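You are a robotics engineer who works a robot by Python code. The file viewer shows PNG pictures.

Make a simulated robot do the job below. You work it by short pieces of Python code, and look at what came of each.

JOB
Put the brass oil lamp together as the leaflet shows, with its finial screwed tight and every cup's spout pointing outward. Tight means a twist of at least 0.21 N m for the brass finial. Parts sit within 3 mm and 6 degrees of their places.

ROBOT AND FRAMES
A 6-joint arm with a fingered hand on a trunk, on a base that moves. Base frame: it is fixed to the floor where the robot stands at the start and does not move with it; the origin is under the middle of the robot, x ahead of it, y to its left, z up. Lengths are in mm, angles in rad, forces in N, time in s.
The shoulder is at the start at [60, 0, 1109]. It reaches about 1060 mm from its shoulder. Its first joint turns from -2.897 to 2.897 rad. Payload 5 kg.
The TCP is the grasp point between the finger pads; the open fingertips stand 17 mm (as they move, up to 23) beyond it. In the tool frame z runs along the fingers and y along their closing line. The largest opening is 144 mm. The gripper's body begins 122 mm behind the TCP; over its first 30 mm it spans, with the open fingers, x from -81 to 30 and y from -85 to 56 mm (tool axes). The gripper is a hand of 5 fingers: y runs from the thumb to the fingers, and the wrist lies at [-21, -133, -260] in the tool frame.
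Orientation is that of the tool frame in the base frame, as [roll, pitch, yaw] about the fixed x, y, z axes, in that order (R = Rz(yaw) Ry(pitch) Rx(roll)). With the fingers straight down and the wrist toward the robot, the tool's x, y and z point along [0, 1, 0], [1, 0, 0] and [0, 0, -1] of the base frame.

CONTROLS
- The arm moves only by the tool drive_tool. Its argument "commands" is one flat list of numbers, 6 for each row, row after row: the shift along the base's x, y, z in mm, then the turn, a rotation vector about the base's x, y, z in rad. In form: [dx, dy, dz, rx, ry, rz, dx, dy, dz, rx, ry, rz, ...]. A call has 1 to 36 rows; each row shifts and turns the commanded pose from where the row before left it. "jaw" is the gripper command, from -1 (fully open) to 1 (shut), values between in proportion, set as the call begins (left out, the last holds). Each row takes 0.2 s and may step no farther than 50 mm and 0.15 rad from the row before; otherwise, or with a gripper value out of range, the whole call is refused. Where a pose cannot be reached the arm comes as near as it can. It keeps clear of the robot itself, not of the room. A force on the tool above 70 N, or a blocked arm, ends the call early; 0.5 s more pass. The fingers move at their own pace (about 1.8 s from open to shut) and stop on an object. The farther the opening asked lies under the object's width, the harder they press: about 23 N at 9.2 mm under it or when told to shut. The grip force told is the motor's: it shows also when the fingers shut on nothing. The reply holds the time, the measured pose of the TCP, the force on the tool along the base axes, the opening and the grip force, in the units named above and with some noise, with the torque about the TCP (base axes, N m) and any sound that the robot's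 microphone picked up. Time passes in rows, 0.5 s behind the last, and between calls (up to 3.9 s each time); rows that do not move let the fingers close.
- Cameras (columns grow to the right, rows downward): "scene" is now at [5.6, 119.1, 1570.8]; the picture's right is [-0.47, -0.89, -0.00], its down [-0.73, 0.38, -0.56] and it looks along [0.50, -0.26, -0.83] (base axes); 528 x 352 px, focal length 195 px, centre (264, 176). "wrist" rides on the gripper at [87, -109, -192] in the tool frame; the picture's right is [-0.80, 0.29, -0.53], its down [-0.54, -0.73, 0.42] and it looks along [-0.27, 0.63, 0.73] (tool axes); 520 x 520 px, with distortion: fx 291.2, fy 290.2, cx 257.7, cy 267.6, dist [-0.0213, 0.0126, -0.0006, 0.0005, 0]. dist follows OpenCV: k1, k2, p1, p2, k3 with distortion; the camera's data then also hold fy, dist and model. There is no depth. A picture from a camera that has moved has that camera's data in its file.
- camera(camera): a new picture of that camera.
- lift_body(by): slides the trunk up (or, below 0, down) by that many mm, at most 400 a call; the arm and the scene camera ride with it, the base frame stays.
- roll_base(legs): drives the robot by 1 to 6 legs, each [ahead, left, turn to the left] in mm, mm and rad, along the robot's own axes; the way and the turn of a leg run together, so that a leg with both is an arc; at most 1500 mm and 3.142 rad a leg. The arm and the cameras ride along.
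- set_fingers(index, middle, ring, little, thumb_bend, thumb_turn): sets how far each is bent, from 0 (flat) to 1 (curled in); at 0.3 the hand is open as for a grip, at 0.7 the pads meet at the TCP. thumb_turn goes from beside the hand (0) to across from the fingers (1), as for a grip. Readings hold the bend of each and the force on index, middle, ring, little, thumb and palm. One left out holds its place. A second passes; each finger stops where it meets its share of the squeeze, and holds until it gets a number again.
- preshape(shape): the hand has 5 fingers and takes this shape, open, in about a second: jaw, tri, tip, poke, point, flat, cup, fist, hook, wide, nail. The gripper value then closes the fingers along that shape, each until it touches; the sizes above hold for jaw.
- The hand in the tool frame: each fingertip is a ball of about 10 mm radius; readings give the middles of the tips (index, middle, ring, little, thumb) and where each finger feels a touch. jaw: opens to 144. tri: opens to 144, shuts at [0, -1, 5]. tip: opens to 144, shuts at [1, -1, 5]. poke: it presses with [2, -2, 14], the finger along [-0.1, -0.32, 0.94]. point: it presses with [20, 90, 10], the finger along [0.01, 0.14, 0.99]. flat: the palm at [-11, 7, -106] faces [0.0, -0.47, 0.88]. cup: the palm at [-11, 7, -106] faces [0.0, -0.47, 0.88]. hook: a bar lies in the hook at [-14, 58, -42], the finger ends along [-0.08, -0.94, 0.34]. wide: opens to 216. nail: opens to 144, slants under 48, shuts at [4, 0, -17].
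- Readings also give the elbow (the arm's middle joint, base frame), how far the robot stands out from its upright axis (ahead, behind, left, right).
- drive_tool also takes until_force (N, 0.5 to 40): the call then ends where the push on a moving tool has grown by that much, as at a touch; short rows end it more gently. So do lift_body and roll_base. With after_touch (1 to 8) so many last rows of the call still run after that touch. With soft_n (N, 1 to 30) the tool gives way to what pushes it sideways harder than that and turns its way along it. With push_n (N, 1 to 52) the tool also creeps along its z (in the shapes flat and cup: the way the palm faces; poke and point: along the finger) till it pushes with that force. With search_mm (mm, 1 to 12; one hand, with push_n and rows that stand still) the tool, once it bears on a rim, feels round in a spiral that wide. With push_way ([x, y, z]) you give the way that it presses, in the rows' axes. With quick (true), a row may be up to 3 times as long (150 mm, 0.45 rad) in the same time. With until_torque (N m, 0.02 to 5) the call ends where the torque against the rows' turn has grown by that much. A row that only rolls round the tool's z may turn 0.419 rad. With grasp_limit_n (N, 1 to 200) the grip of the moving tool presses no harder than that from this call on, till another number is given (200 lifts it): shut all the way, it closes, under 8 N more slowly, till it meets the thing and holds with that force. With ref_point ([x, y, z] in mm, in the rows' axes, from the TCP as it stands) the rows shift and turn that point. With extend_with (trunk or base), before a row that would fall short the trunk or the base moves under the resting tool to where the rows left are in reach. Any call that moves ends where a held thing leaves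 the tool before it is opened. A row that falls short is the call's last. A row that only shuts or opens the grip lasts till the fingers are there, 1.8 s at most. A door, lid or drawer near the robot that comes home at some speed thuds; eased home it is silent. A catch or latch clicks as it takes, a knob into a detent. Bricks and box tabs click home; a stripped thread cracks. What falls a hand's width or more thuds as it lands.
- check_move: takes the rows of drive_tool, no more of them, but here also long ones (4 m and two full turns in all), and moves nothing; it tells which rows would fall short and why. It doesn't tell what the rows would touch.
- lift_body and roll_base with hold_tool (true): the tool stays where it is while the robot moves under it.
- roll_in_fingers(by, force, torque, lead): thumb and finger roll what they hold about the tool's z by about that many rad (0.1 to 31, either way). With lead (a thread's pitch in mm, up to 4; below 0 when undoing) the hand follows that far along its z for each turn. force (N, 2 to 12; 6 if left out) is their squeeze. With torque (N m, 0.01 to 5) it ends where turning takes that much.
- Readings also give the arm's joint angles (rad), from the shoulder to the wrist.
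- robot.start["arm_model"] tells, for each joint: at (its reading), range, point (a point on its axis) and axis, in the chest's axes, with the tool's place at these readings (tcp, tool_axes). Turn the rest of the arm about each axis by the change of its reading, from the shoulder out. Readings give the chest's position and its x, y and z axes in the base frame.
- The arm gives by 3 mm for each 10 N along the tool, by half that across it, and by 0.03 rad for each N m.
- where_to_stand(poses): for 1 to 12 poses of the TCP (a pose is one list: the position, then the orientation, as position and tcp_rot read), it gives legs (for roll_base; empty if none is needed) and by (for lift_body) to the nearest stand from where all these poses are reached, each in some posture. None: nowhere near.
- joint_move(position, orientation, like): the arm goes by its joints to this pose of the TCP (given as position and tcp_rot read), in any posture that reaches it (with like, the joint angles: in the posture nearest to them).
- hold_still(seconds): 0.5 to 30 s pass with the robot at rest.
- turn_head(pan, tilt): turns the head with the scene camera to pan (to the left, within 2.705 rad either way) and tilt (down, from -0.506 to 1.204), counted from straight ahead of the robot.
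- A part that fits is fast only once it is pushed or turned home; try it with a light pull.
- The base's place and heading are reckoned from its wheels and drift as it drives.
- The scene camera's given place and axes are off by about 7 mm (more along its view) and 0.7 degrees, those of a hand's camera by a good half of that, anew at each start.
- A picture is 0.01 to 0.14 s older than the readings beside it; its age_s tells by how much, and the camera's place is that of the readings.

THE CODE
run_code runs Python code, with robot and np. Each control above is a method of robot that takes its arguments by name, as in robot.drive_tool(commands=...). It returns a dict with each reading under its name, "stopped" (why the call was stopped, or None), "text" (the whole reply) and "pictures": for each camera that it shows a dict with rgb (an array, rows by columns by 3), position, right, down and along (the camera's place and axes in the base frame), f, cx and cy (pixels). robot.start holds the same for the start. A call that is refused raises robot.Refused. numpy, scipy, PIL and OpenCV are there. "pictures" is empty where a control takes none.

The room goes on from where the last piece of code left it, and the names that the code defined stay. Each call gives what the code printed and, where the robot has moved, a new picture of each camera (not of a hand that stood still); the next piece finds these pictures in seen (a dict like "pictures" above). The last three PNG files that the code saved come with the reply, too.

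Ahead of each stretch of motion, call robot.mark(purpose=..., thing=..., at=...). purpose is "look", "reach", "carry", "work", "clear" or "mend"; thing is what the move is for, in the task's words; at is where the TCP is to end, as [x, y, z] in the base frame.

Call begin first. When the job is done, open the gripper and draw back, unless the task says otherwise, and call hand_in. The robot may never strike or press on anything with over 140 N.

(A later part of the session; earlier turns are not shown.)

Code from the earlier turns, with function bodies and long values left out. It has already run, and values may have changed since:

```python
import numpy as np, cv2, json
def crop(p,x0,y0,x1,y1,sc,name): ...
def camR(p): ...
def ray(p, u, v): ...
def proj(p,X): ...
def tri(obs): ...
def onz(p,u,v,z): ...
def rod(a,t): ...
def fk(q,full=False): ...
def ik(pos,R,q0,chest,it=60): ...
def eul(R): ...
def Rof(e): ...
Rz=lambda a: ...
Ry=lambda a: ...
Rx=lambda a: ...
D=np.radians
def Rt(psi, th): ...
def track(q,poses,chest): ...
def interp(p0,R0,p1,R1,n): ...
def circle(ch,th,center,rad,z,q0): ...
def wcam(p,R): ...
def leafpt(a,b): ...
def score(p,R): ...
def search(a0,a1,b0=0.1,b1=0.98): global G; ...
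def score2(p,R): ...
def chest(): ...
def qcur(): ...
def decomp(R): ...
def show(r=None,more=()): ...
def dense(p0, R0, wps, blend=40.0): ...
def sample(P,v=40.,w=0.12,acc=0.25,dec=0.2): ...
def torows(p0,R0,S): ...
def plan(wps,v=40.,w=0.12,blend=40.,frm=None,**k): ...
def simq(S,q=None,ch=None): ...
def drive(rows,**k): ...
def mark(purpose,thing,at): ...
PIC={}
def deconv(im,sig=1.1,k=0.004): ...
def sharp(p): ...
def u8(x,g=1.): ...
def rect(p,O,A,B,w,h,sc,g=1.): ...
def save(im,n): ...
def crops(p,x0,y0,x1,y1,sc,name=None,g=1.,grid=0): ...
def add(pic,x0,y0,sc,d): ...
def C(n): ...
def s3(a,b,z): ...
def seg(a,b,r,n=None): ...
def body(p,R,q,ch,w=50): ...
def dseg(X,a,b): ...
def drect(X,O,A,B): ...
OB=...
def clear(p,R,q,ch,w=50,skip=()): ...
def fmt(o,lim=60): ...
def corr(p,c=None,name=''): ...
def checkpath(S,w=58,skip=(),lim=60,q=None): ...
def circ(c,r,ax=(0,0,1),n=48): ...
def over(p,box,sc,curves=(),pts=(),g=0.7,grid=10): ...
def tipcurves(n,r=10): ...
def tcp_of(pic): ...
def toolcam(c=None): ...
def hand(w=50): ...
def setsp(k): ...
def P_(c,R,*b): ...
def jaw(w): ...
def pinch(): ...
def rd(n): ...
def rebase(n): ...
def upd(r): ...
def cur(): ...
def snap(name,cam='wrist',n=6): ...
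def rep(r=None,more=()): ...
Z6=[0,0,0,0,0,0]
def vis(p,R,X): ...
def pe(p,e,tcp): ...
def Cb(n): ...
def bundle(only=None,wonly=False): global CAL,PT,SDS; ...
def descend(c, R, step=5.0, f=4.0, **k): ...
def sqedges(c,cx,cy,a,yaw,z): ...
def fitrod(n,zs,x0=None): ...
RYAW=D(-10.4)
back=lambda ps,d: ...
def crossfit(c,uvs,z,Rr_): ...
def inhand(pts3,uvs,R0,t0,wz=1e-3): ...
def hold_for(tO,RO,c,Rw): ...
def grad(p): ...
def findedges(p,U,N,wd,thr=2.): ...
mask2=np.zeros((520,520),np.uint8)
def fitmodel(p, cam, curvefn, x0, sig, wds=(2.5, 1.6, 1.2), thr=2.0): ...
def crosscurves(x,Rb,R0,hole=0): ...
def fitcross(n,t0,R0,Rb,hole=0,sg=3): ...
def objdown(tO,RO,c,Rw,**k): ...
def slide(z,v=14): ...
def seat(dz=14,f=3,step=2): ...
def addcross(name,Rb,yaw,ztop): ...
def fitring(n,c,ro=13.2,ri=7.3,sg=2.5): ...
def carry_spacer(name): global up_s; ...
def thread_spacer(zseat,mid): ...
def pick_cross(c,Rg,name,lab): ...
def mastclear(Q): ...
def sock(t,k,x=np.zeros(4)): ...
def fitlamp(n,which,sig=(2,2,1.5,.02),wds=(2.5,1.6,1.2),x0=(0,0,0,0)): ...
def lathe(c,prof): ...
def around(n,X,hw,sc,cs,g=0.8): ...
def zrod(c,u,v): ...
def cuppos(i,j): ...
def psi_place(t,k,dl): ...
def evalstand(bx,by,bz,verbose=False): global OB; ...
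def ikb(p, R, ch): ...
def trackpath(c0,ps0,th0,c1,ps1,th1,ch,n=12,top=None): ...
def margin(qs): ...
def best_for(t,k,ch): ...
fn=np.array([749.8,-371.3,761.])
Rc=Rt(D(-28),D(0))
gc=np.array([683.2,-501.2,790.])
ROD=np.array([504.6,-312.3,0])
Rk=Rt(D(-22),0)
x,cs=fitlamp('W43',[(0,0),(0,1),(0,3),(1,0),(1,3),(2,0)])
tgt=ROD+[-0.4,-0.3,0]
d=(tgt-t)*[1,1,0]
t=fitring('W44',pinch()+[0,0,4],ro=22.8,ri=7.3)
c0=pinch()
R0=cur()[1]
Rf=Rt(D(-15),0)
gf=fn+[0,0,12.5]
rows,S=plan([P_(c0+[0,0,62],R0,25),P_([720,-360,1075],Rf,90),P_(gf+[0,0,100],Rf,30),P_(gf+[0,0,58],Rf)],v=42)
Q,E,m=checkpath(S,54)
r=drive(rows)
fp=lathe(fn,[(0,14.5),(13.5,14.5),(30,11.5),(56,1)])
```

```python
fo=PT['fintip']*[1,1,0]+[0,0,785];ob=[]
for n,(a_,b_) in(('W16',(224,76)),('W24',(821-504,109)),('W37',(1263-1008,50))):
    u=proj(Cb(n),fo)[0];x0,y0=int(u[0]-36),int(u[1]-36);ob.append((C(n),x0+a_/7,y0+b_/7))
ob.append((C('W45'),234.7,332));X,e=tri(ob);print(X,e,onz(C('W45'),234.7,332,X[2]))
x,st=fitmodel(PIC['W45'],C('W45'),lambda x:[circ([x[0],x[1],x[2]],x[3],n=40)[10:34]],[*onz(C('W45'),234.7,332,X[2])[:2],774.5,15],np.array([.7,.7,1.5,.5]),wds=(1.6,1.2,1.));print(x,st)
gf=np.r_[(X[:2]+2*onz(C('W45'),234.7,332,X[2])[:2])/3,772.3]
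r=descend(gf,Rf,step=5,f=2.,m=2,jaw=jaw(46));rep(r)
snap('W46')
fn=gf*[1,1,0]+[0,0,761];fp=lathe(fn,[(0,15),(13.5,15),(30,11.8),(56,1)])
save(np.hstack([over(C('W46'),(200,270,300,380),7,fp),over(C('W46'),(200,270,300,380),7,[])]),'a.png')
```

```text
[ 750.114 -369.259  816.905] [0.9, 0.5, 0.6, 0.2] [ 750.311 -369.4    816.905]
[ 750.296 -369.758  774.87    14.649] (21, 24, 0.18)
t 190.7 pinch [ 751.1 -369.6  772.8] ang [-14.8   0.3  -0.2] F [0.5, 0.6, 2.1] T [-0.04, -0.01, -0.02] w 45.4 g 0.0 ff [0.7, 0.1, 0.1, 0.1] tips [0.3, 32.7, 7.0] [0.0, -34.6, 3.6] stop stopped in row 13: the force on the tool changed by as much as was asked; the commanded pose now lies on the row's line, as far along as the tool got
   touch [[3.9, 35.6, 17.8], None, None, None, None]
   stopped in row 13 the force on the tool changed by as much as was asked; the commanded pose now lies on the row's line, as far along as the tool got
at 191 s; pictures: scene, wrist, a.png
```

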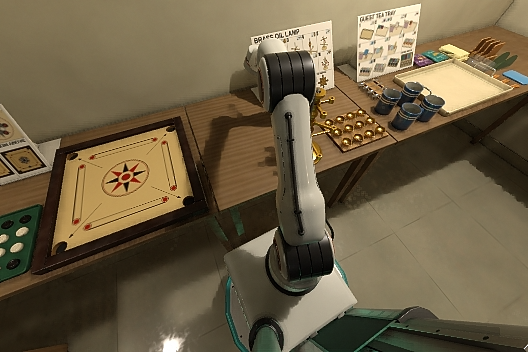

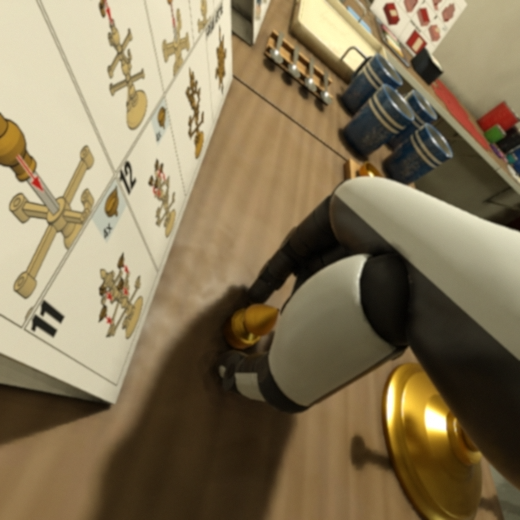

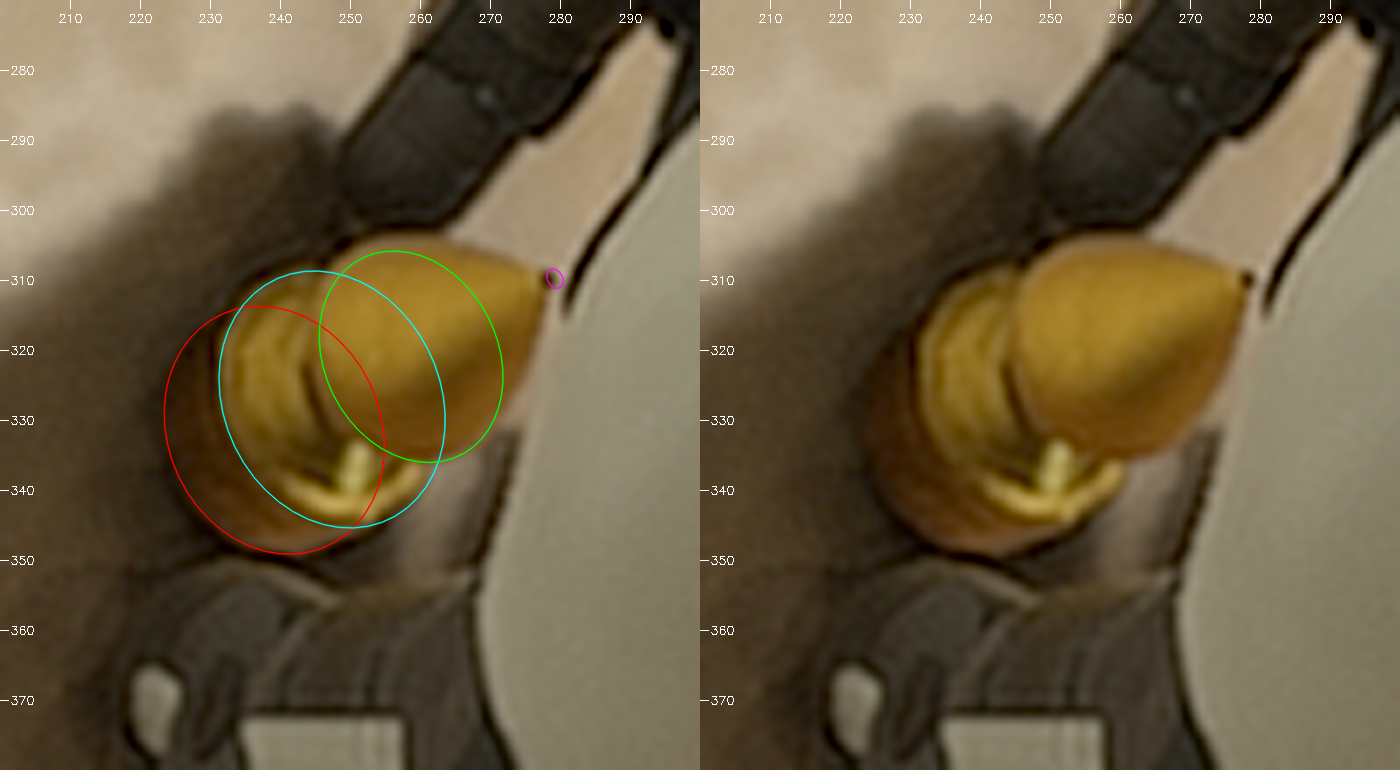

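```python
r=drive([[0,0,0.5,0,0,0]]+[Z6]*6,jaw=1,grasp_limit_n=10);rep(r)
snap('W47')
save(np.hstack([over(C('W47'),(200,270,300,380),7,fp),over(C('W47'),(200,270,300,380),7,[])]),'a.png')
```

```text
t 193.3 pinch [ 750.9 -369.4  773. ] ang [-14.8   0.3  -0.1] F [-0.2, 0.3, -0.3] T [0.0, -0.03, 0.01] w 21.3 g 9.7 ff [9.6, 0.1, 9.2, 0.1] tips [1.2, 19.1, 5.6] [0.1, -25.7, 4.0] stop None
   mean force [-0.17, -0.26, 0.5]
   touch [[0.6, 12.0, 6.7], None, None, None, [0.2, -16.2, 4.2]]
at 193 s; pictures: scene, wrist, a.png
```

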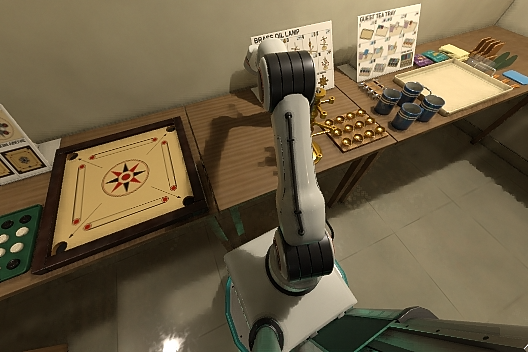

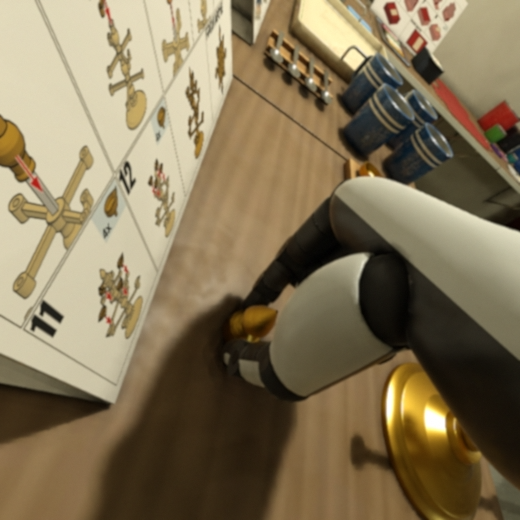

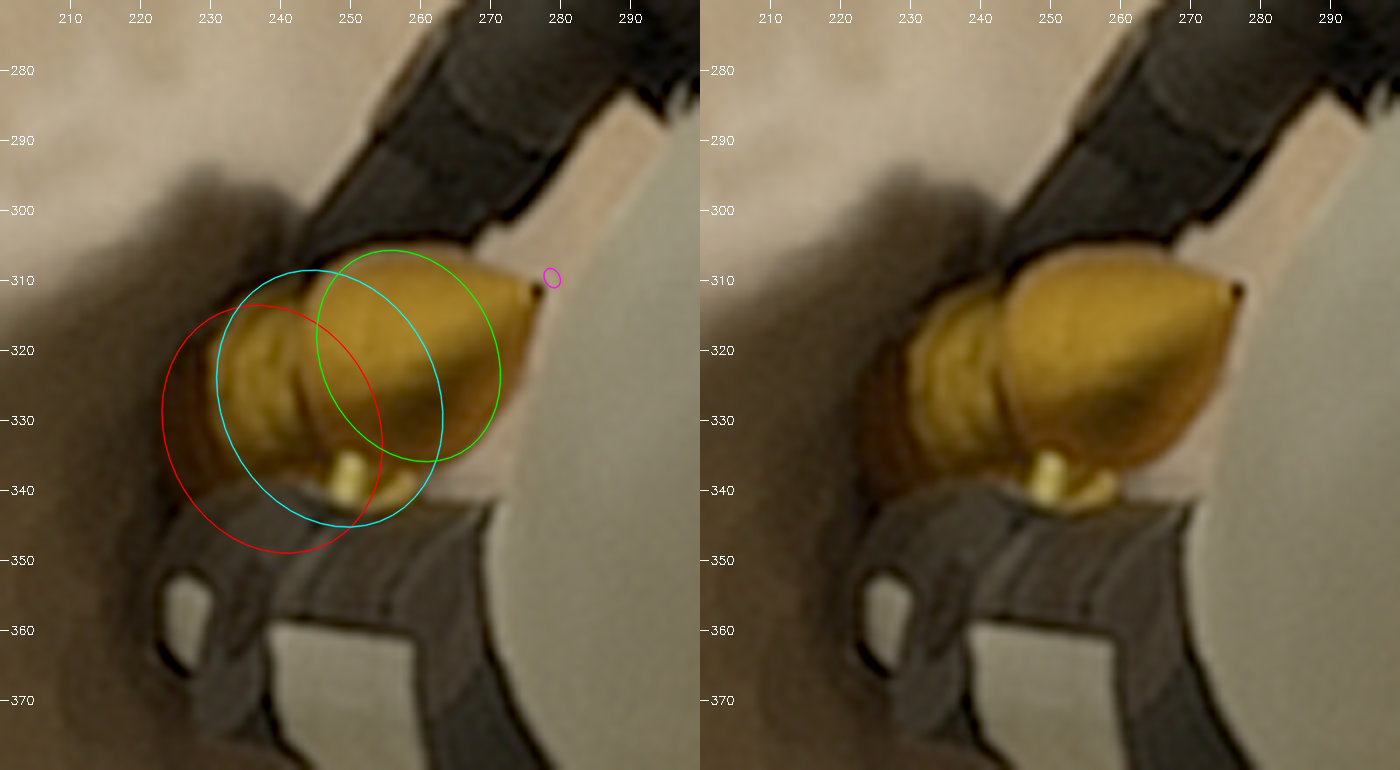

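```python
OB.pop('fin');c0=pinch();Rk=Rt(D(-15),0)
FO=np.array([0.6,-1.9,4.8])  # finial axis in the tool frame
def PF(c,*b): return (np.array(c)-Rk@FO,Rk,*b)
rows,S=plan([PF(c0+[0,0,150],60),PF([670,-350,1115],70),PF(ROD+[0,0,1118],14),PF(ROD+[0,0,1103])],v=40,acc=0.15,dec=0.14);Q,E,m=checkpath(S,30);print(mastclear(Q).min())
assert min(v for k,v in m.items() if k!='table')>12
mark('carry','finial',ROD+[0,0,1067])
r=drive(rows);rep(r);snap('W48',n=10)
t=fitring('W48',ROD+[0,0,1039.5],ro=22.8,ri=7.3)
x,cs=fitlamp('W48',[(0,0),(0,1),(0,3),(1,0),(1,3),(2,0)])
p,R=cur();fc=p+R@FO
fp=lathe(fc-[0,0,12],[(0,15),(14,15),(30,11.8),(56,1)])
save(np.hstack([over(C('W48'),(185,290,295,380),7,fp+[circ(t,22.8),circ(ROD+[0,0,1052.5],3.2)]),over(C('W48'),(185,290,295,380),7,[])]),'a.png');print(fc)
```

```text
rows 19 ikerr 0.0 q end [ 0.37 -0.16  1.62 -1.27  1.95  0.79] min|q6| 1.41 q4 1.04 1.62 maxdq 0.13 clear {'rod': 45, 'crownL': 40, 'leaf': 56, 'table': 7}
58.14602691942149
t 198.2 pinch [ 504.  -313.6 1102.6] ang [-14.9  -0.2   0. ] F [-0.3, 0.6, -1.7] T [-0.01, -0.03, -0.01] w 22.6 g 9.7 ff [9.7, 0.0, 9.7, 0.1] tips [1.2, 19.1, 5.6] [1.5, -24.3, 3.7] stop None
   touch [[1.8, 11.6, 5.9], None, None, None, [1.3, -16.0, 4.3]]
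W48 ring [ 504.03 -313.76   24.09    7.8 ] (44, 62, 0.29)
W48 lamp offset [-0.46 -0.83  0.02] yaw -0.33 (253, 264, 0.45)
[ 504.85  -312.71  1102.599]
at 198 s; pictures: scene, wrist, a.png
```

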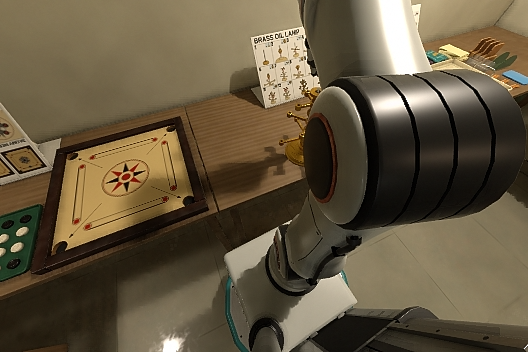

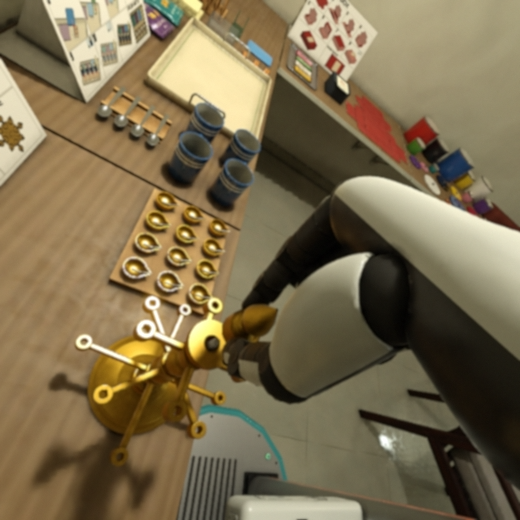

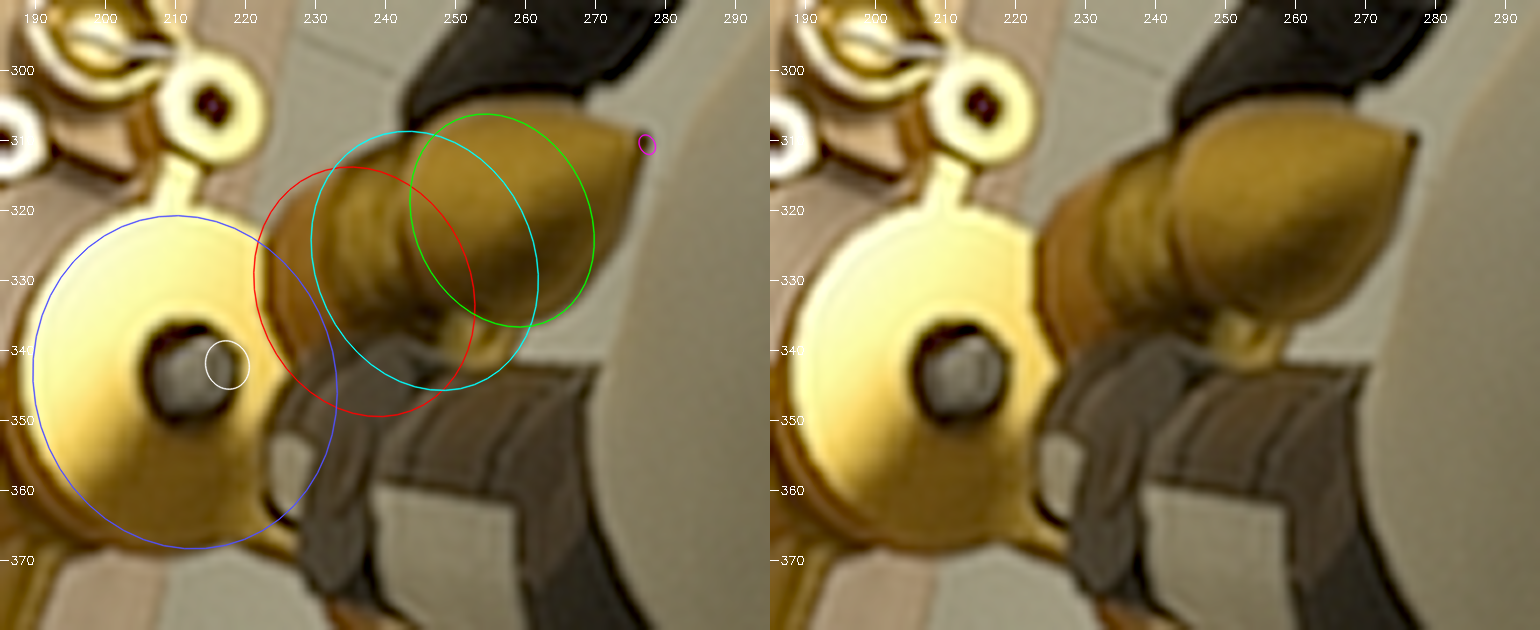

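```python
rows=[[-0.2,0,-5,0,0,0]]+[[0,0,-5,0,0,0]]*5+[[0,0,-1.5,0,0,0]]*12
r=drive(rows,until_force=2.5);rep(r)
snap('W49',n=10)
t=fitring('W49',ROD+[0,0,1039.5],ro=22.8,ri=7.3)
x,cs=fitlamp('W49',[(0,0),(0,1),(0,3),(1,0),(1,3),(2,0)])
p,R=cur();FO=np.array([0.4,-1.3,4.8]);fc=p+R@FO
fp=lathe(fc-[0,0,12],[(0,15),(14,15),(30,11.8),(56,1)])
save(np.hstack([over(C('W49'),(185,290,295,380),7,fp+[circ(ROD+[-.4,-.8,1039.5],22.8)]),over(C('W49'),(185,290,295,380),7,[])]),'a.png');print(fc)
```

```text
t 202.4 pinch [ 504.1 -314.3 1056.9] ang [-14.9  -0.2   0. ] F [-1.1, 1.1, -0.7] T [-0.03, 0.0, -0.02] w 23.0 g 10.2 ff [9.9, 0.1, 9.6, 0.0] tips [1.2, 19.1, 5.6] [1.5, -24.3, 3.7] stop stopped in row 18: the force on the tool changed by as much as was asked; the commanded pose now lies on the row's line, as far along as the tool got
   touch [[0.5, 12.0, 5.8], None, None, None, [0.7, -15.8, 4.3]]
   stopped in row 18 the force on the tool changed by as much as was asked; the commanded pose now lies on the row's line, as far along as the tool got
W49 ring [ 505.31 -313.85   23.15    7.08] (25, 62, 0.4)
W49 lamp offset [-0.01 -1.    0.14] yaw -0.34 (239, 264, 0.47)
[ 504.603 -313.939 1056.899]
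at 202 s; pictures: scene, wrist, a.png
```

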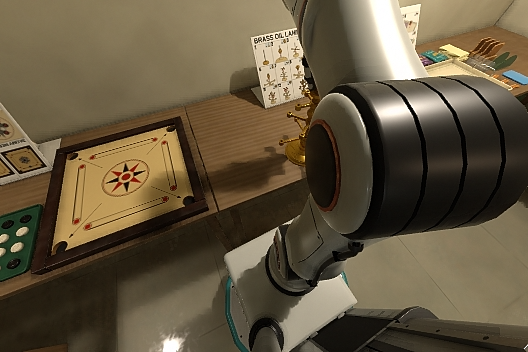

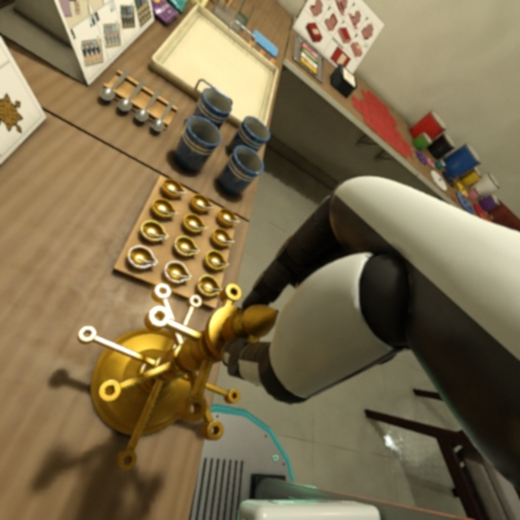

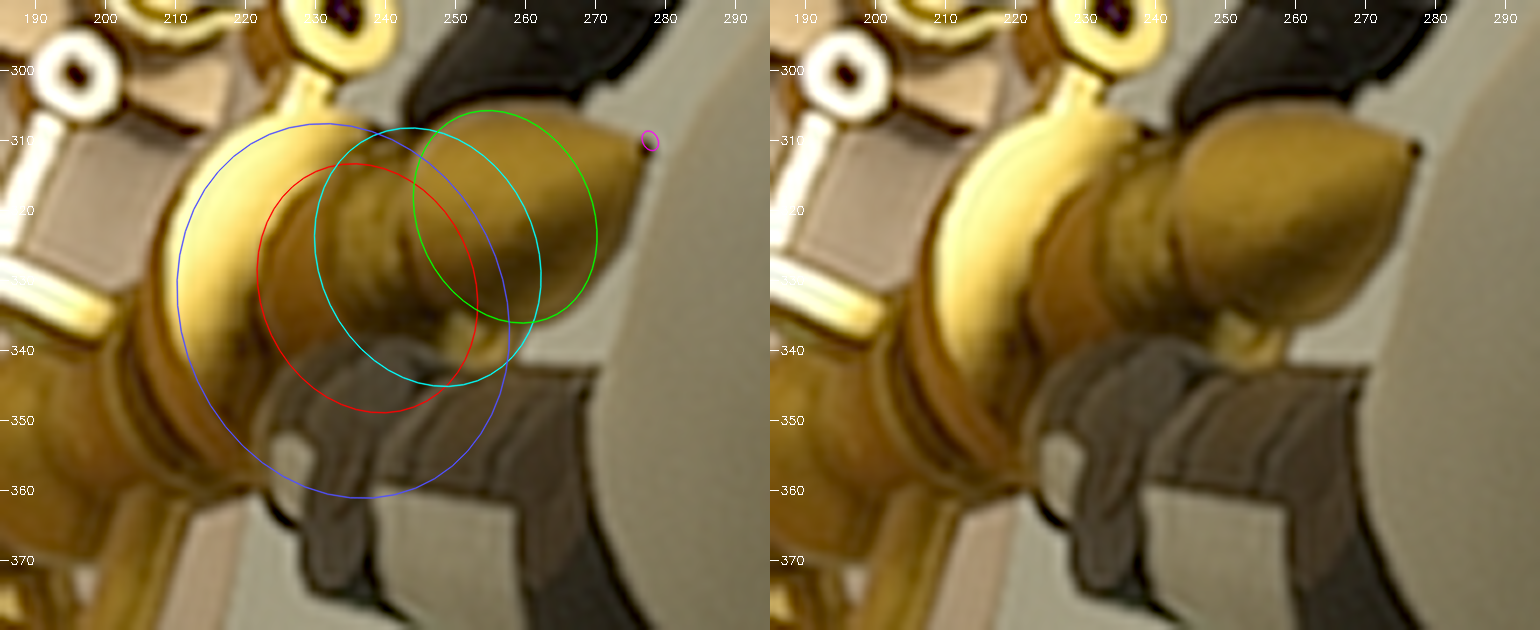

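```python
mark('work','finial',cur()[0]-[0,0,5])
r=upd(robot.roll_in_fingers(by=31,force=7,torque=0.3,lead=1.25));print(r['text']);rep(r)
snap('W50',n=10)
x,cs=fitlamp('W50',[(0,0),(0,1),(0,3),(1,0),(1,3),(2,0)])
fb=ROD+x[:3]+[0,0,1039.5];fp=lathe(fb,[(0,14.5),(14,14.5),(30,11.8),(56,1)])
save(np.hstack([over(C('W50'),(185,280,295,380),7,fp+[circ(fb,22.8)]),over(C('W50'),(185,280,295,380),7,[])]),'a.png')
```

```text
time_s: 306.1
position: [503.4, -313.4, 1066.8]
tcp_rot: [3.125, -0.037, 1.657]
wrist_force: [-0.4, -0.2, -0.7]
mean force: [-0.12, -0.14, -0.39]
ft_torque: [-0.01, 0.0, -0.01]
width: 36.1
grip_force: 0.1
shape: tip
bend: [0.6, 0.93, 0.95, 0.96, 0.6, 1.0]
finger forces: [0.0, 0.0, 0.1, 0.1, 0.0, 0.1]
fingertips: [[0.2, 28.5, 6.3], [-12.4, -5.6, -67.3], [-35.4, -10.2, -78.7], [-52.4, -11.7, -88.4], [-0.3, -28.1, 3.7]]
joint angles: [0.963, -0.194, 0.0, 1.763, 0.159, 1.534, -1.578]
elbow: [136.5, -18.2, 1285.8]
trunk travel left (down, up): [-339.0, 251.0]
robot x, y, heading: [90.1, -42.7, -0.007]
stands out: [474.0, 319.0, 319.0, 362.0]
chest position: [92.2, -42.4, 929.6]
chest axes: [[1.0, -0.0046, -0.0002], [0.0046, 1.0, 0.0002], [0.0002, -0.0002, 1.0]]
head pan, tilt: [-0.483, 0.972]
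fingers rolled: 23.178
strokes: 30
stopped: the twist at the wrist rose to the torque asked for
t 306.1 pinch [ 502.7 -313.3 1062. ] ang [94.9  2.1 -1. ] F [-0.4, -0.2, -0.7] T [-0.01, 0.0, -0.01] w 36.1 g 0.1 ff [0.0, 0.0, 0.0, 0.1] tips [0.2, 28.5, 6.3] [-0.3, -28.1, 3.7] stop the twist at the wrist rose to the torque asked for
   mean force [-0.12, -0.14, -0.39]
   fingers rolled 23.178
   strokes 30
W50 lamp offset [ 0.37 -0.08 -1.24] yaw -1.47 (110, 264, 0.45)
at 306 s; pictures: scene, wrist, a.png
```

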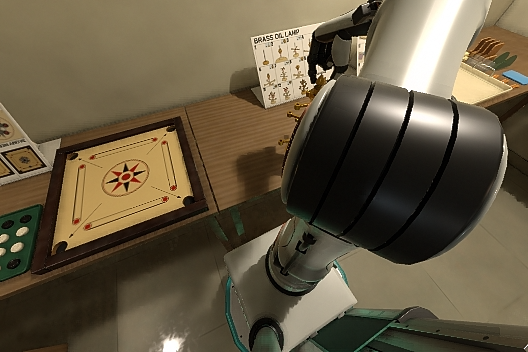

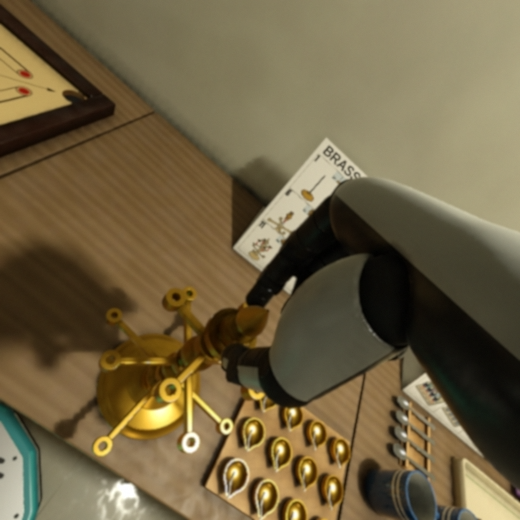

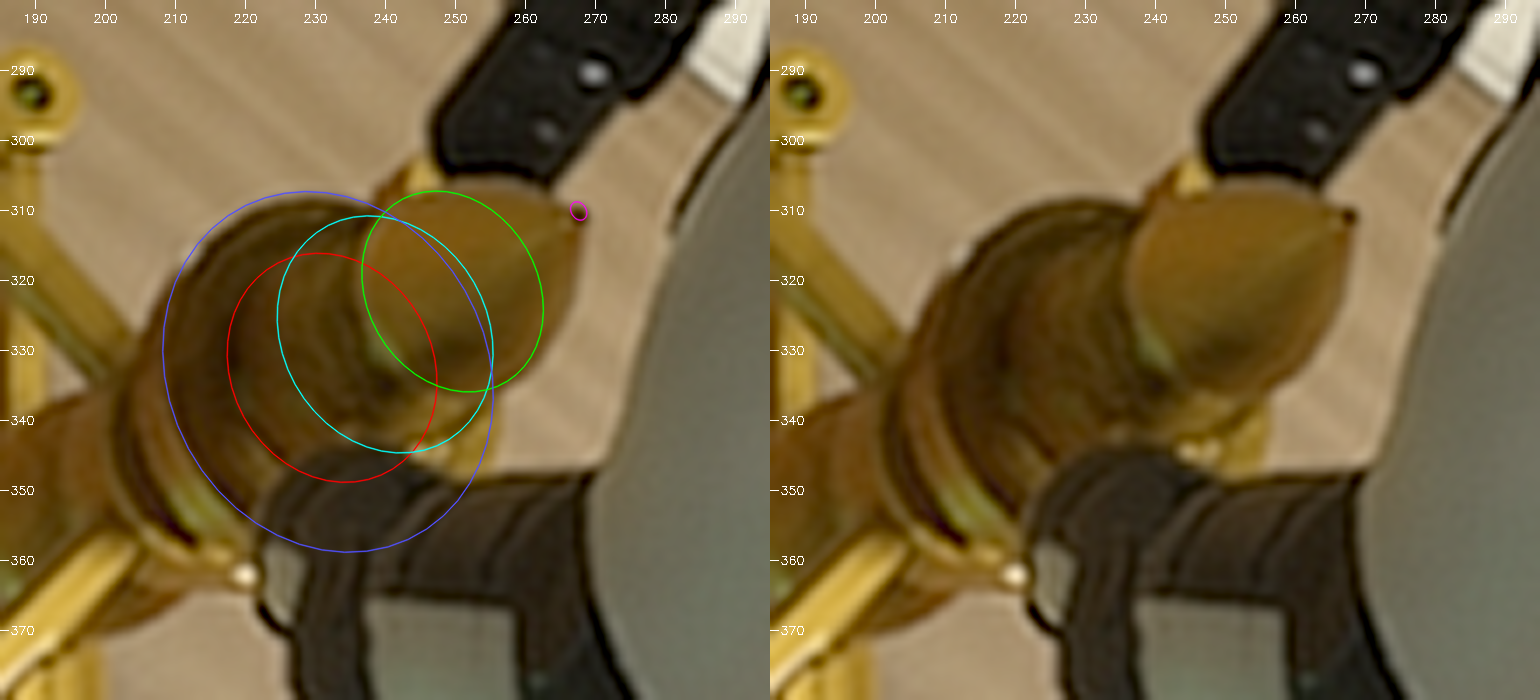

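```python
PLACED=set()
def lampsolids():
    L=[(ROD+[0,0,800],ROD+[0,0,1030],18),(ROD+[0,0,1032],ROD+[0,0,1036],23),(ROD+[0,0,1040],ROD+[0,0,1085],13)]
    for t in range(3):
        for k in range(4):
            e=sock(t,k)-[0,0,8];L.append((ROD+[0,0,e[2]],e,4.5,(t,k)));L.append((e,e,11,(t,k)))
            if (t,k) in PLACED:L.append((e+[0,0,18],e+[0,0,18],24,(t,k)))
    return L
def visible(n,X,me=None,rad=7,extra=None):
    c=C(n);u=proj(c,X)[0]
    if ((X-c['position'])@c['along'])<40 or not(12<u[0]<508 and 12<u[1]<508) or mask2[int(u[1]),int(u[0])]:return False
    Y=X+np.linspace(0.03,0.9,120)[:,None]*(c['position']-X)
    for o in lampsolids()+(extra or []):
        if len(o)>3 and o[3]==me:continue
        if dseg(Y,o[0],o[1]).min()<o[2]+rad*0.6:return False
    return True
def vsock(n,extra=None): return [(t,k) for t in range(3) for k in range(4) if (t,k) not in PLACED and visible(n,sock(t,k),(t,k),extra=extra)]
w=vsock('W50');print(w)
x,cs=fitlamp('W50',w,wds=(4,2.5,1.6,1.2));save(over(C('W50'),(80,270,290,480),6,cs),'a.png')
for t in range(3):
    ww=[a_ for a_ in w if a_[0]==t]
    if len(ww)>1:fitlamp('W50',ww,sig=(.5,.5,1,.03),x0=x)
lr=ROD+x[:3]
def zaxis(c,u,v,a):
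    o,d=ray(c,u,v);t=((a-o)[:2]@d[:2])/(d[:2]@d[:2]);P=o+d*t;return P
print('tip now',zaxis(C('W50'),267.7,311,lr),'tip before',zaxis(C('W49'),277.2,311.3,ROD+[0,-1,0]))
```

```text
[(0, 1), (0, 2), (0, 3), (1, 0), (1, 1), (1, 2), (2, 1), (2, 2)]
W50 lamp offset [-0.92 -0.03 -1.47] yaw -1.9 (209, 352, 0.58)
W50 lamp offset [-0.64 -0.43  0.38] yaw -1.71 (131, 132, 0.49)
W50 lamp offset [-0.55 -0.37  0.06] yaw -3.05 (118, 132, 0.34)
W50 lamp offset [-1.04 -0.95 -3.28] yaw -1.5 (49, 88, 0.48)
tip now [ 503.665 -312.365 1095.194] tip before [ 504.565 -313.255 1100.15 ]
at 306 s; pictures: a.png
```

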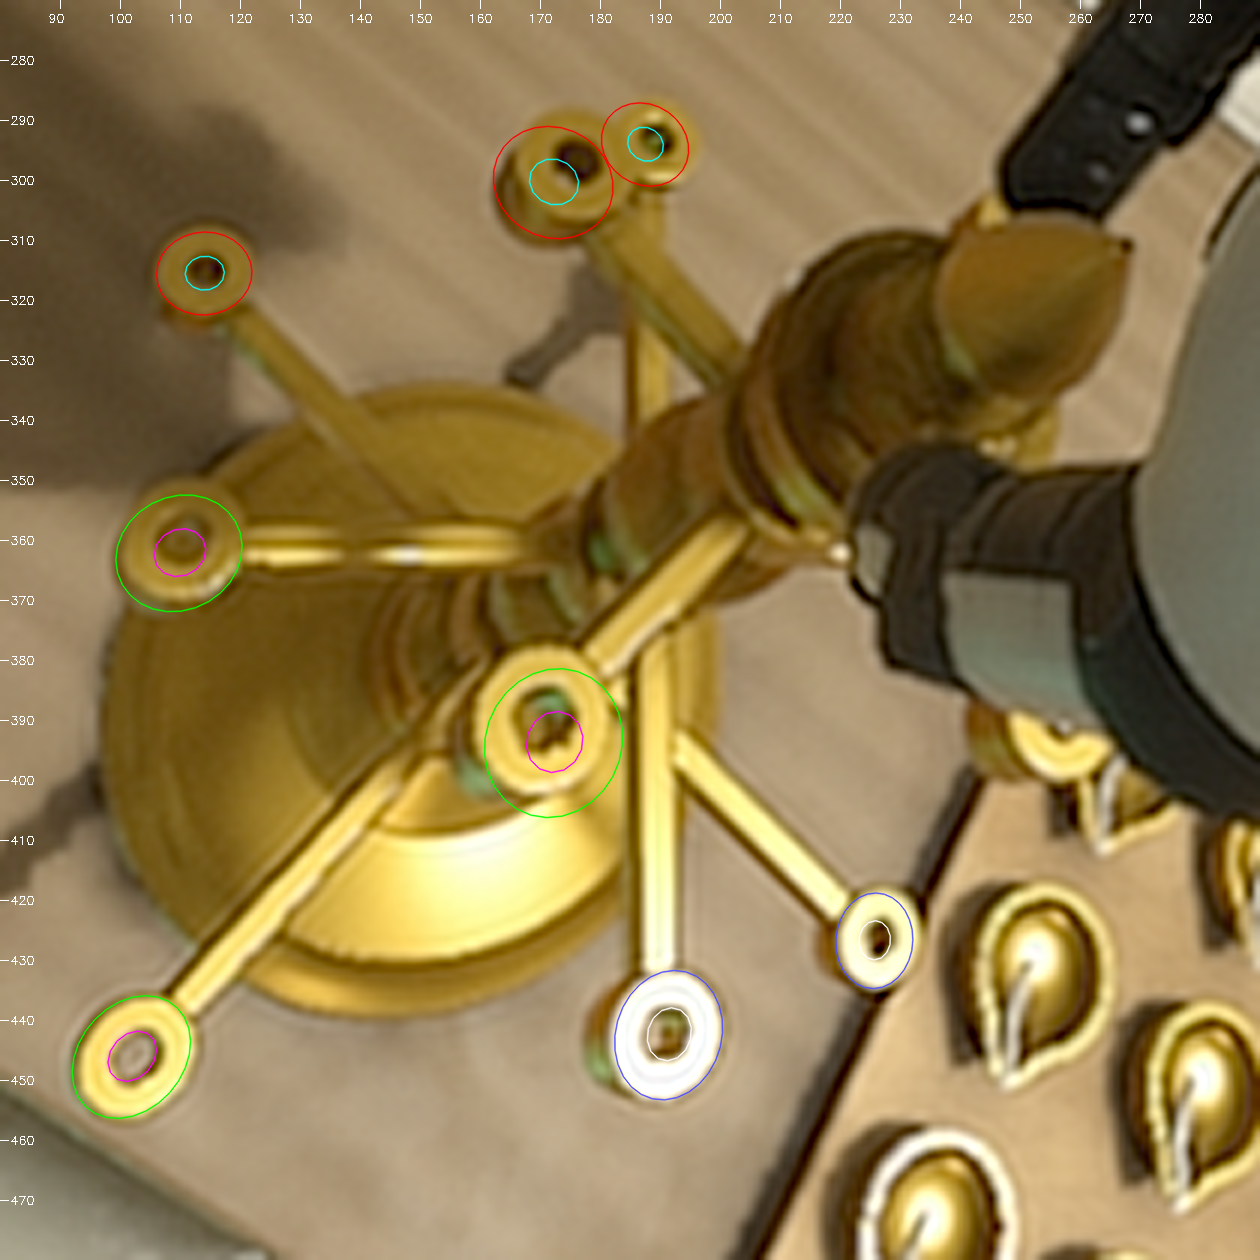

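```python
def fittier(n,t,ks,x0,sig=(.7,.7,1,.05)):
    f=lambda x:[circ(sock(t,k,x),r_,n=m) for k in ks for r_,m in((9.5,28),(3.9,14))]
    x,st=fitmodel(PIC[n],C(n),f,x0,np.array(sig));print(n,'tier',t,x[:3].round(2),np.degrees(x[3]).round(2),st);return x
fittier('W50',2,[1,2],[-.6,-.4,1,D(-4.5)])
mark('work','finial',ROD+[0,0,1057.5])
Rv=Rt(D(95),0)
r=descend(np.array([503.9,-312.7,1053.0]),Rv,step=3,f=2,m=2);rep(r)
r=drive([Z6]*5,jaw=1,grasp_limit_n=18);rep(r)
```

```text
W50 tier 2 [-0.36 -0.42  0.21] -5.47 (78, 88, 0.37)
t 307.1 pinch [ 504.4 -311.7 1054.3] ang [94.8  0.1 -0.1] F [-0.8, -0.7, -0.1] T [0.02, 0.04, -0.01] w 36.1 g 0.2 ff [0.1, 0.0, 0.0, 0.1] tips [0.2, 28.5, 6.3] [-0.3, -28.1, 3.7] stop None
t 309.1 pinch [ 503.5 -312.7 1053.7] ang [94.7  0.1 -0.1] F [-0.7, -2.8, 0.6] T [-0.02, -0.04, -0.07] w 23.9 g 18.1 ff [16.0, 0.1, 16.0, 0.0] tips [0.5, 19.9, 4.6] [0.7, -22.3, 4.6] stop None
   mean force [-0.01, -0.83, 0.36]
   touch [[1.5, 12.9, 4.7], None, None, None, [-0.3, -14.7, 4.5]]
at 309 s; pictures: scene, wrist
```

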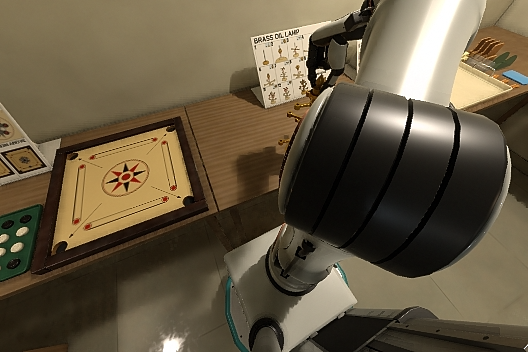

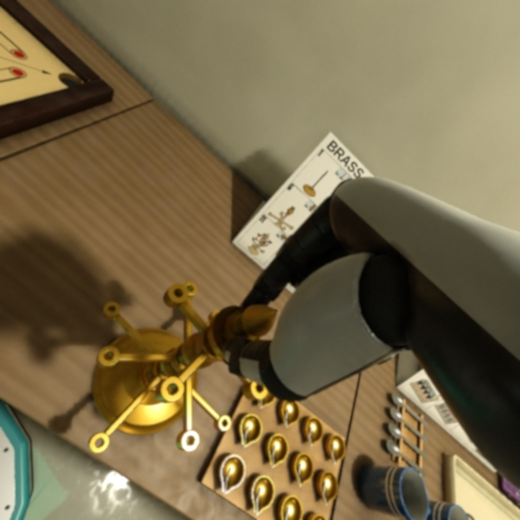

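```python
p,R=cur();snap('W51');psi0=decomp(R)[0]
r=drive([[0,0,0,0,0,-0.014]]*24,until_torque=0.26,ref_point=[float(v) for v in R@np.array([0.6,-0.9,0])]);rep(r);print('turned',decomp(cur()[1])[0]-psi0);print(r['text'][-400:])
snap('W52')
for n in('W51','W52'):
    fittier(n,0,[1,2,3],[-.6,-.4,0,D(-1.7)]);fittier(n,1,[1,2],[-.6,-.4,0,D(-3)]);fittier(n,2,[1,2],[-.6,-.4,0.3,D(-5.4)])
```

```text
t 313.8 pinch [ 503.8 -312.2 1053.6] ang [85.1  0.2  0.2] F [0.4, 1.2, 1.2] T [0.0, 0.01, 0.25] w 23.9 g 18.1 ff [17.5, 0.0, 17.0, 0.0] tips [0.5, 19.9, 4.6] [-0.9, -23.0, 4.3] stop stopped in row 14: the torque grew by the amount asked; the commanded pose is now the measured one
   touch [[0.3, 12.9, 5.5], None, None, None, [0.6, -15.7, 4.3]]
   stopped in row 14 the torque grew by the amount asked; the commanded pose is now the measured one
turned -9.568395178684767
: [2.618, -1.222]
trunk travel left (down, up): [-339.0, 251.0]
robot x, y, heading: [90.1, -42.7, -0.007]
stands out: [475.0, 319.0, 319.0, 360.0]
chest position: [92.2, -42.2, 929.6]
chest axes: [[1.0, -0.0047, -0.0002], [0.0047, 1.0, 0.0001], [0.0002, -0.0001, 1.0]]
head pan, tilt: [-0.483, 0.972]
stopped in row 14: the torque grew by the amount asked; the commanded pose is now the measured one
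W51 tier 0 [-1.14 -0.96  0.57] -1.73 (127, 132, 0.47)
W51 tier 1 [-0.97 -0.97 -0.1 ] -3.06 (84, 88, 0.28)
W51 tier 2 [-0.65 -0.85  0.2 ] -5.34 (82, 88, 0.39)
W52 tier 0 [-1.38 -1.08  0.45] -2.01 (130, 132, 0.44)
W52 tier 1 [-1.29 -1.02  0.3 ] -3.51 (84, 88, 0.3)
W52 tier 2 [-1.   -0.88  0.32] -6.05 (78, 88, 0.4)
at 314 s; pictures: scene, wrist
```

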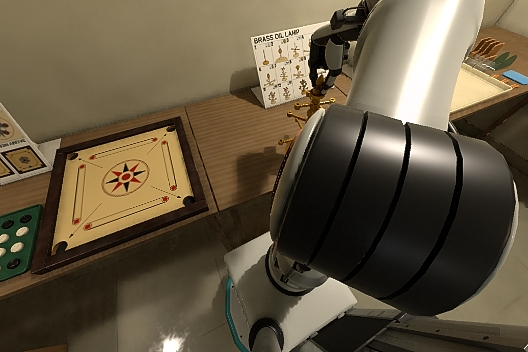

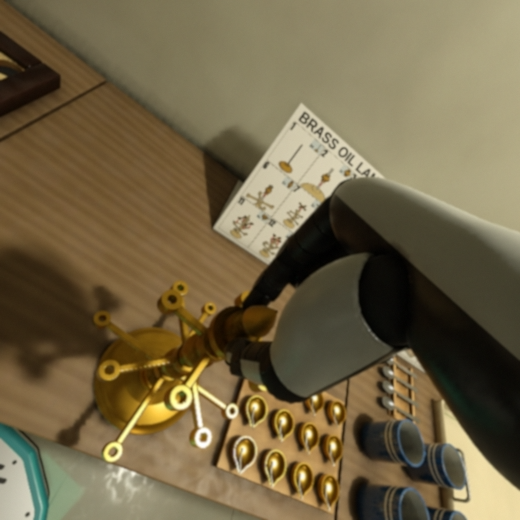

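```python
mark('clear','finial',cur()[0]+[0,0,70])
r=drive([Z6]*2,jaw=jaw(50));rep(r)
snap('W53',n=16)
n='W53';fittier(n,0,[1,2,3],[-1,-.9,0,D(-2)]);fittier(n,1,[1,2],[-1,-.9,0,D(-3.5)]);fittier(n,2,[1,2],[-1,-.9,0.3,D(-6)])
def unwrap(n,z,r0,r1,c=None,sc=8):
    c=ROD if c is None else c;a=D(np.arange(0,360,0.25));rr=np.arange(r0,r1,1/sc)
    A_,R_=np.meshgrid(a,rr);X=np.c_[c[0]+(R_*np.cos(A_)).ravel(),c[1]+(R_*np.sin(A_)).ravel(),np.full(A_.size,z)]
    u=(proj(C(n),X)-0.5).astype(np.float32);return cv2.remap(sharp(PIC[n]),u[:,0].reshape(A_.shape),u[:,1].reshape(A_.shape),cv2.INTER_CUBIC)
save(np.vstack([u8(unwrap(n,765,62,86),0.7) for n in('W11','W14','W22','W31','W49','W53')]),'a.png')
```

```text
t 315.6 pinch [ 503.7 -312.4 1053.4] ang [84.8  0.2  0.2] F [0.3, -0.1, 0.6] T [-0.02, 0.03, 0.02] w 50.8 g 0.1 ff [0.1, 0.0, 0.0, 0.0] tips [-0.3, 35.8, 6.6] [-1.0, -37.0, 3.9] stop None
   mean force [0.12, 0.19, 0.32]
W53 tier 0 [-1.42 -1.06  0.64] -1.87 (130, 132, 0.42)
W53 tier 1 [-1.26 -1.01  0.22] -3.37 (82, 88, 0.33)
W53 tier 2 [-1.17 -0.92  0.59] -6.04 (79, 88, 0.47)
at 316 s; pictures: scene, wrist, a.png
```

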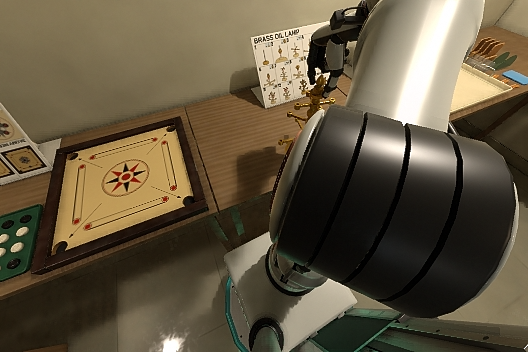

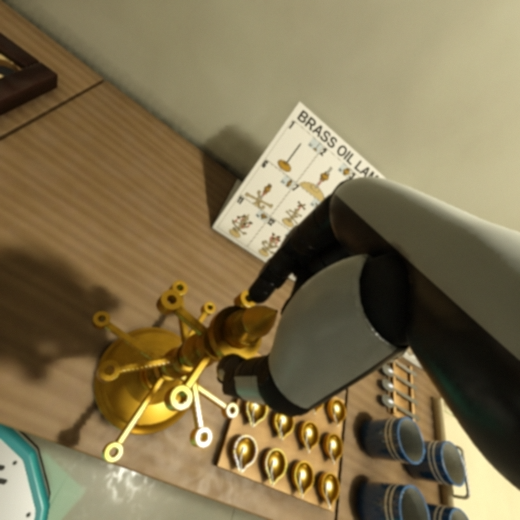

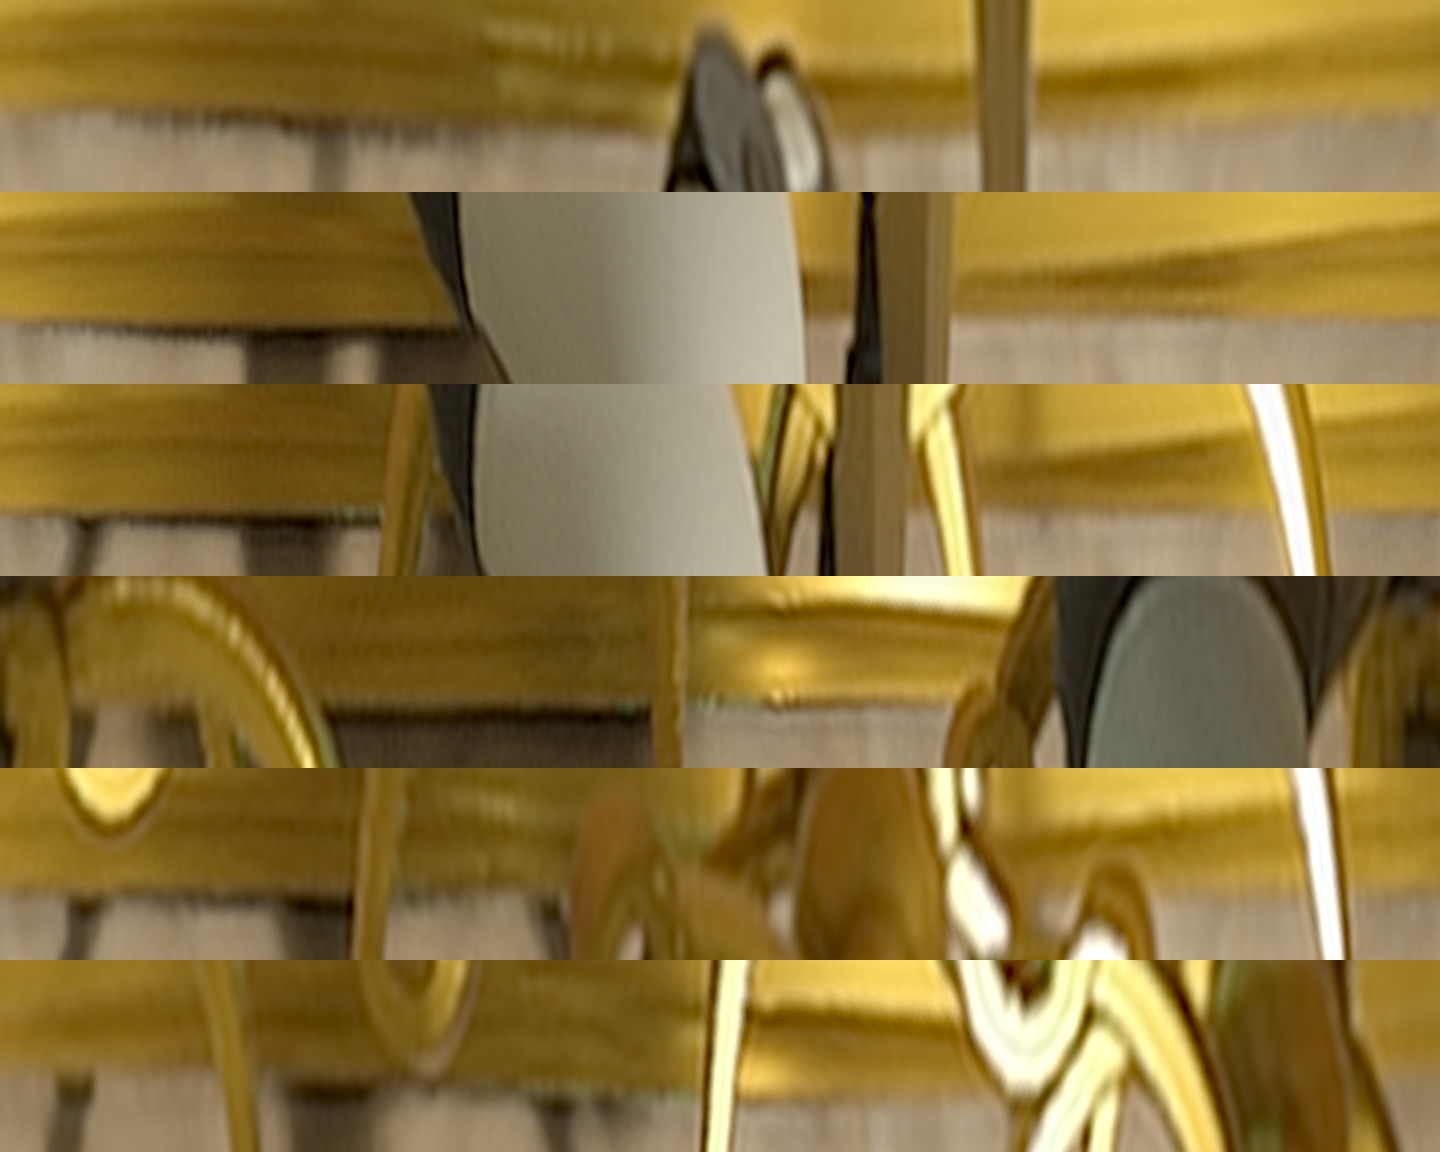

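```python
ROD=np.array([503.6,-313.1,0.]);TIERS=[(105.,-1.87,858.3),(82.,45-3.37,931.1),(58.3,-6.04,1004.5)]
def setlamp():
    for k in list(OB):
        if k.split(':')[0] in('big','mid','small','rod','stack','crownL','finL','cupL','lampbase'):OB.pop(k)
    for nm,(Rb,a0,z) in zip(('big','mid','small'),TIERS):addcross(nm,Rb,RYAW+D(a0),z)
    OB['lampbase']=(ROD+[0,0,700],ROD+[0,0,701],98);OB['stack']=(ROD+[0,0,815],ROD+[0,0,1010],18);OB['crownL']=(ROD+[0,0,1030],ROD+[0,0,1031],23);OB['finL']=(ROD+[0,0,1045],ROD+[0,0,1075],13);OB['finL:t']=(ROD+[0,0,1075],ROD+[0,0,1091],5)
    for t,k in PLACED:e=sock(t,k)+[0,0,8];OB[f'cupL:{t}{k}']=(e,e+[0,0,.1],23)
setlamp()
sk=sock(2,3);ang=np.arctan2(*(ROD-sk)[[1,0]]);print(sk,np.degrees(ang))
c0=pinch();R0=cur()[1];Rm=Rt(ang+D(8),D(6));gk=sk-[0,0,6.5]
rows,S=plan([P_(sk*[1,1,0]+[0,0,1050],Rm,25),P_(gk+[0,0,16],Rm,8),P_(gk,Rm)],v=18,dec=0.15);Q,E,m=checkpath(S,44);print(mastclear(Q).min())
mark('mend','small cross',gk)
assert mastclear(Q).min()>20
r=drive(rows,jaw=jaw(44));rep(r)
r=drive([Z6]*5,jaw=1,grasp_limit_n=14);rep(r)
snap('W54')
```

```text
[ 487.1   -369.016 1004.5  ] 73.56000000000002
rows 11 ikerr 0.0 q end [ 1.07 -0.12  1.85  0.25  1.34 -1.46] min|q6| 1.34 q4 1.75 1.85 maxdq 0.04 clear {'mid': 57, 'small': 8, 'stack': 25, 'crownL': 6, 'finL': 7}
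43.121650275965095
t 318.1 pinch [ 487.7 -369.9  998.1] ang [81.9  6.1  0.1] F [-0.2, 1.0, 0.5] T [0.02, 0.0, 0.02] w 43.5 g 0.1 ff [0.0, 0.1, 0.0, 0.1] tips [-0.5, 32.5, 6.4] [-0.2, -34.4, 4.0] stop None
t 320.6 pinch [ 487.9 -369.9  998.1] ang [81.9  6.1  0. ] F [1.3, -0.5, 0.1] T [-0.04, -0.02, 0.01] w 11.4 g 13.7 ff [12.9, 0.1, 12.2, 0.1] tips [2.5, 14.0, 5.7] [-0.1, -18.7, 4.7] stop None
   mean force [0.43, -0.37, 0.07]
   touch [[0.9, 7.2, 6.3], None, None, None, [2.2, -10.9, 4.3]]
at 321 s; pictures: scene, wrist
```

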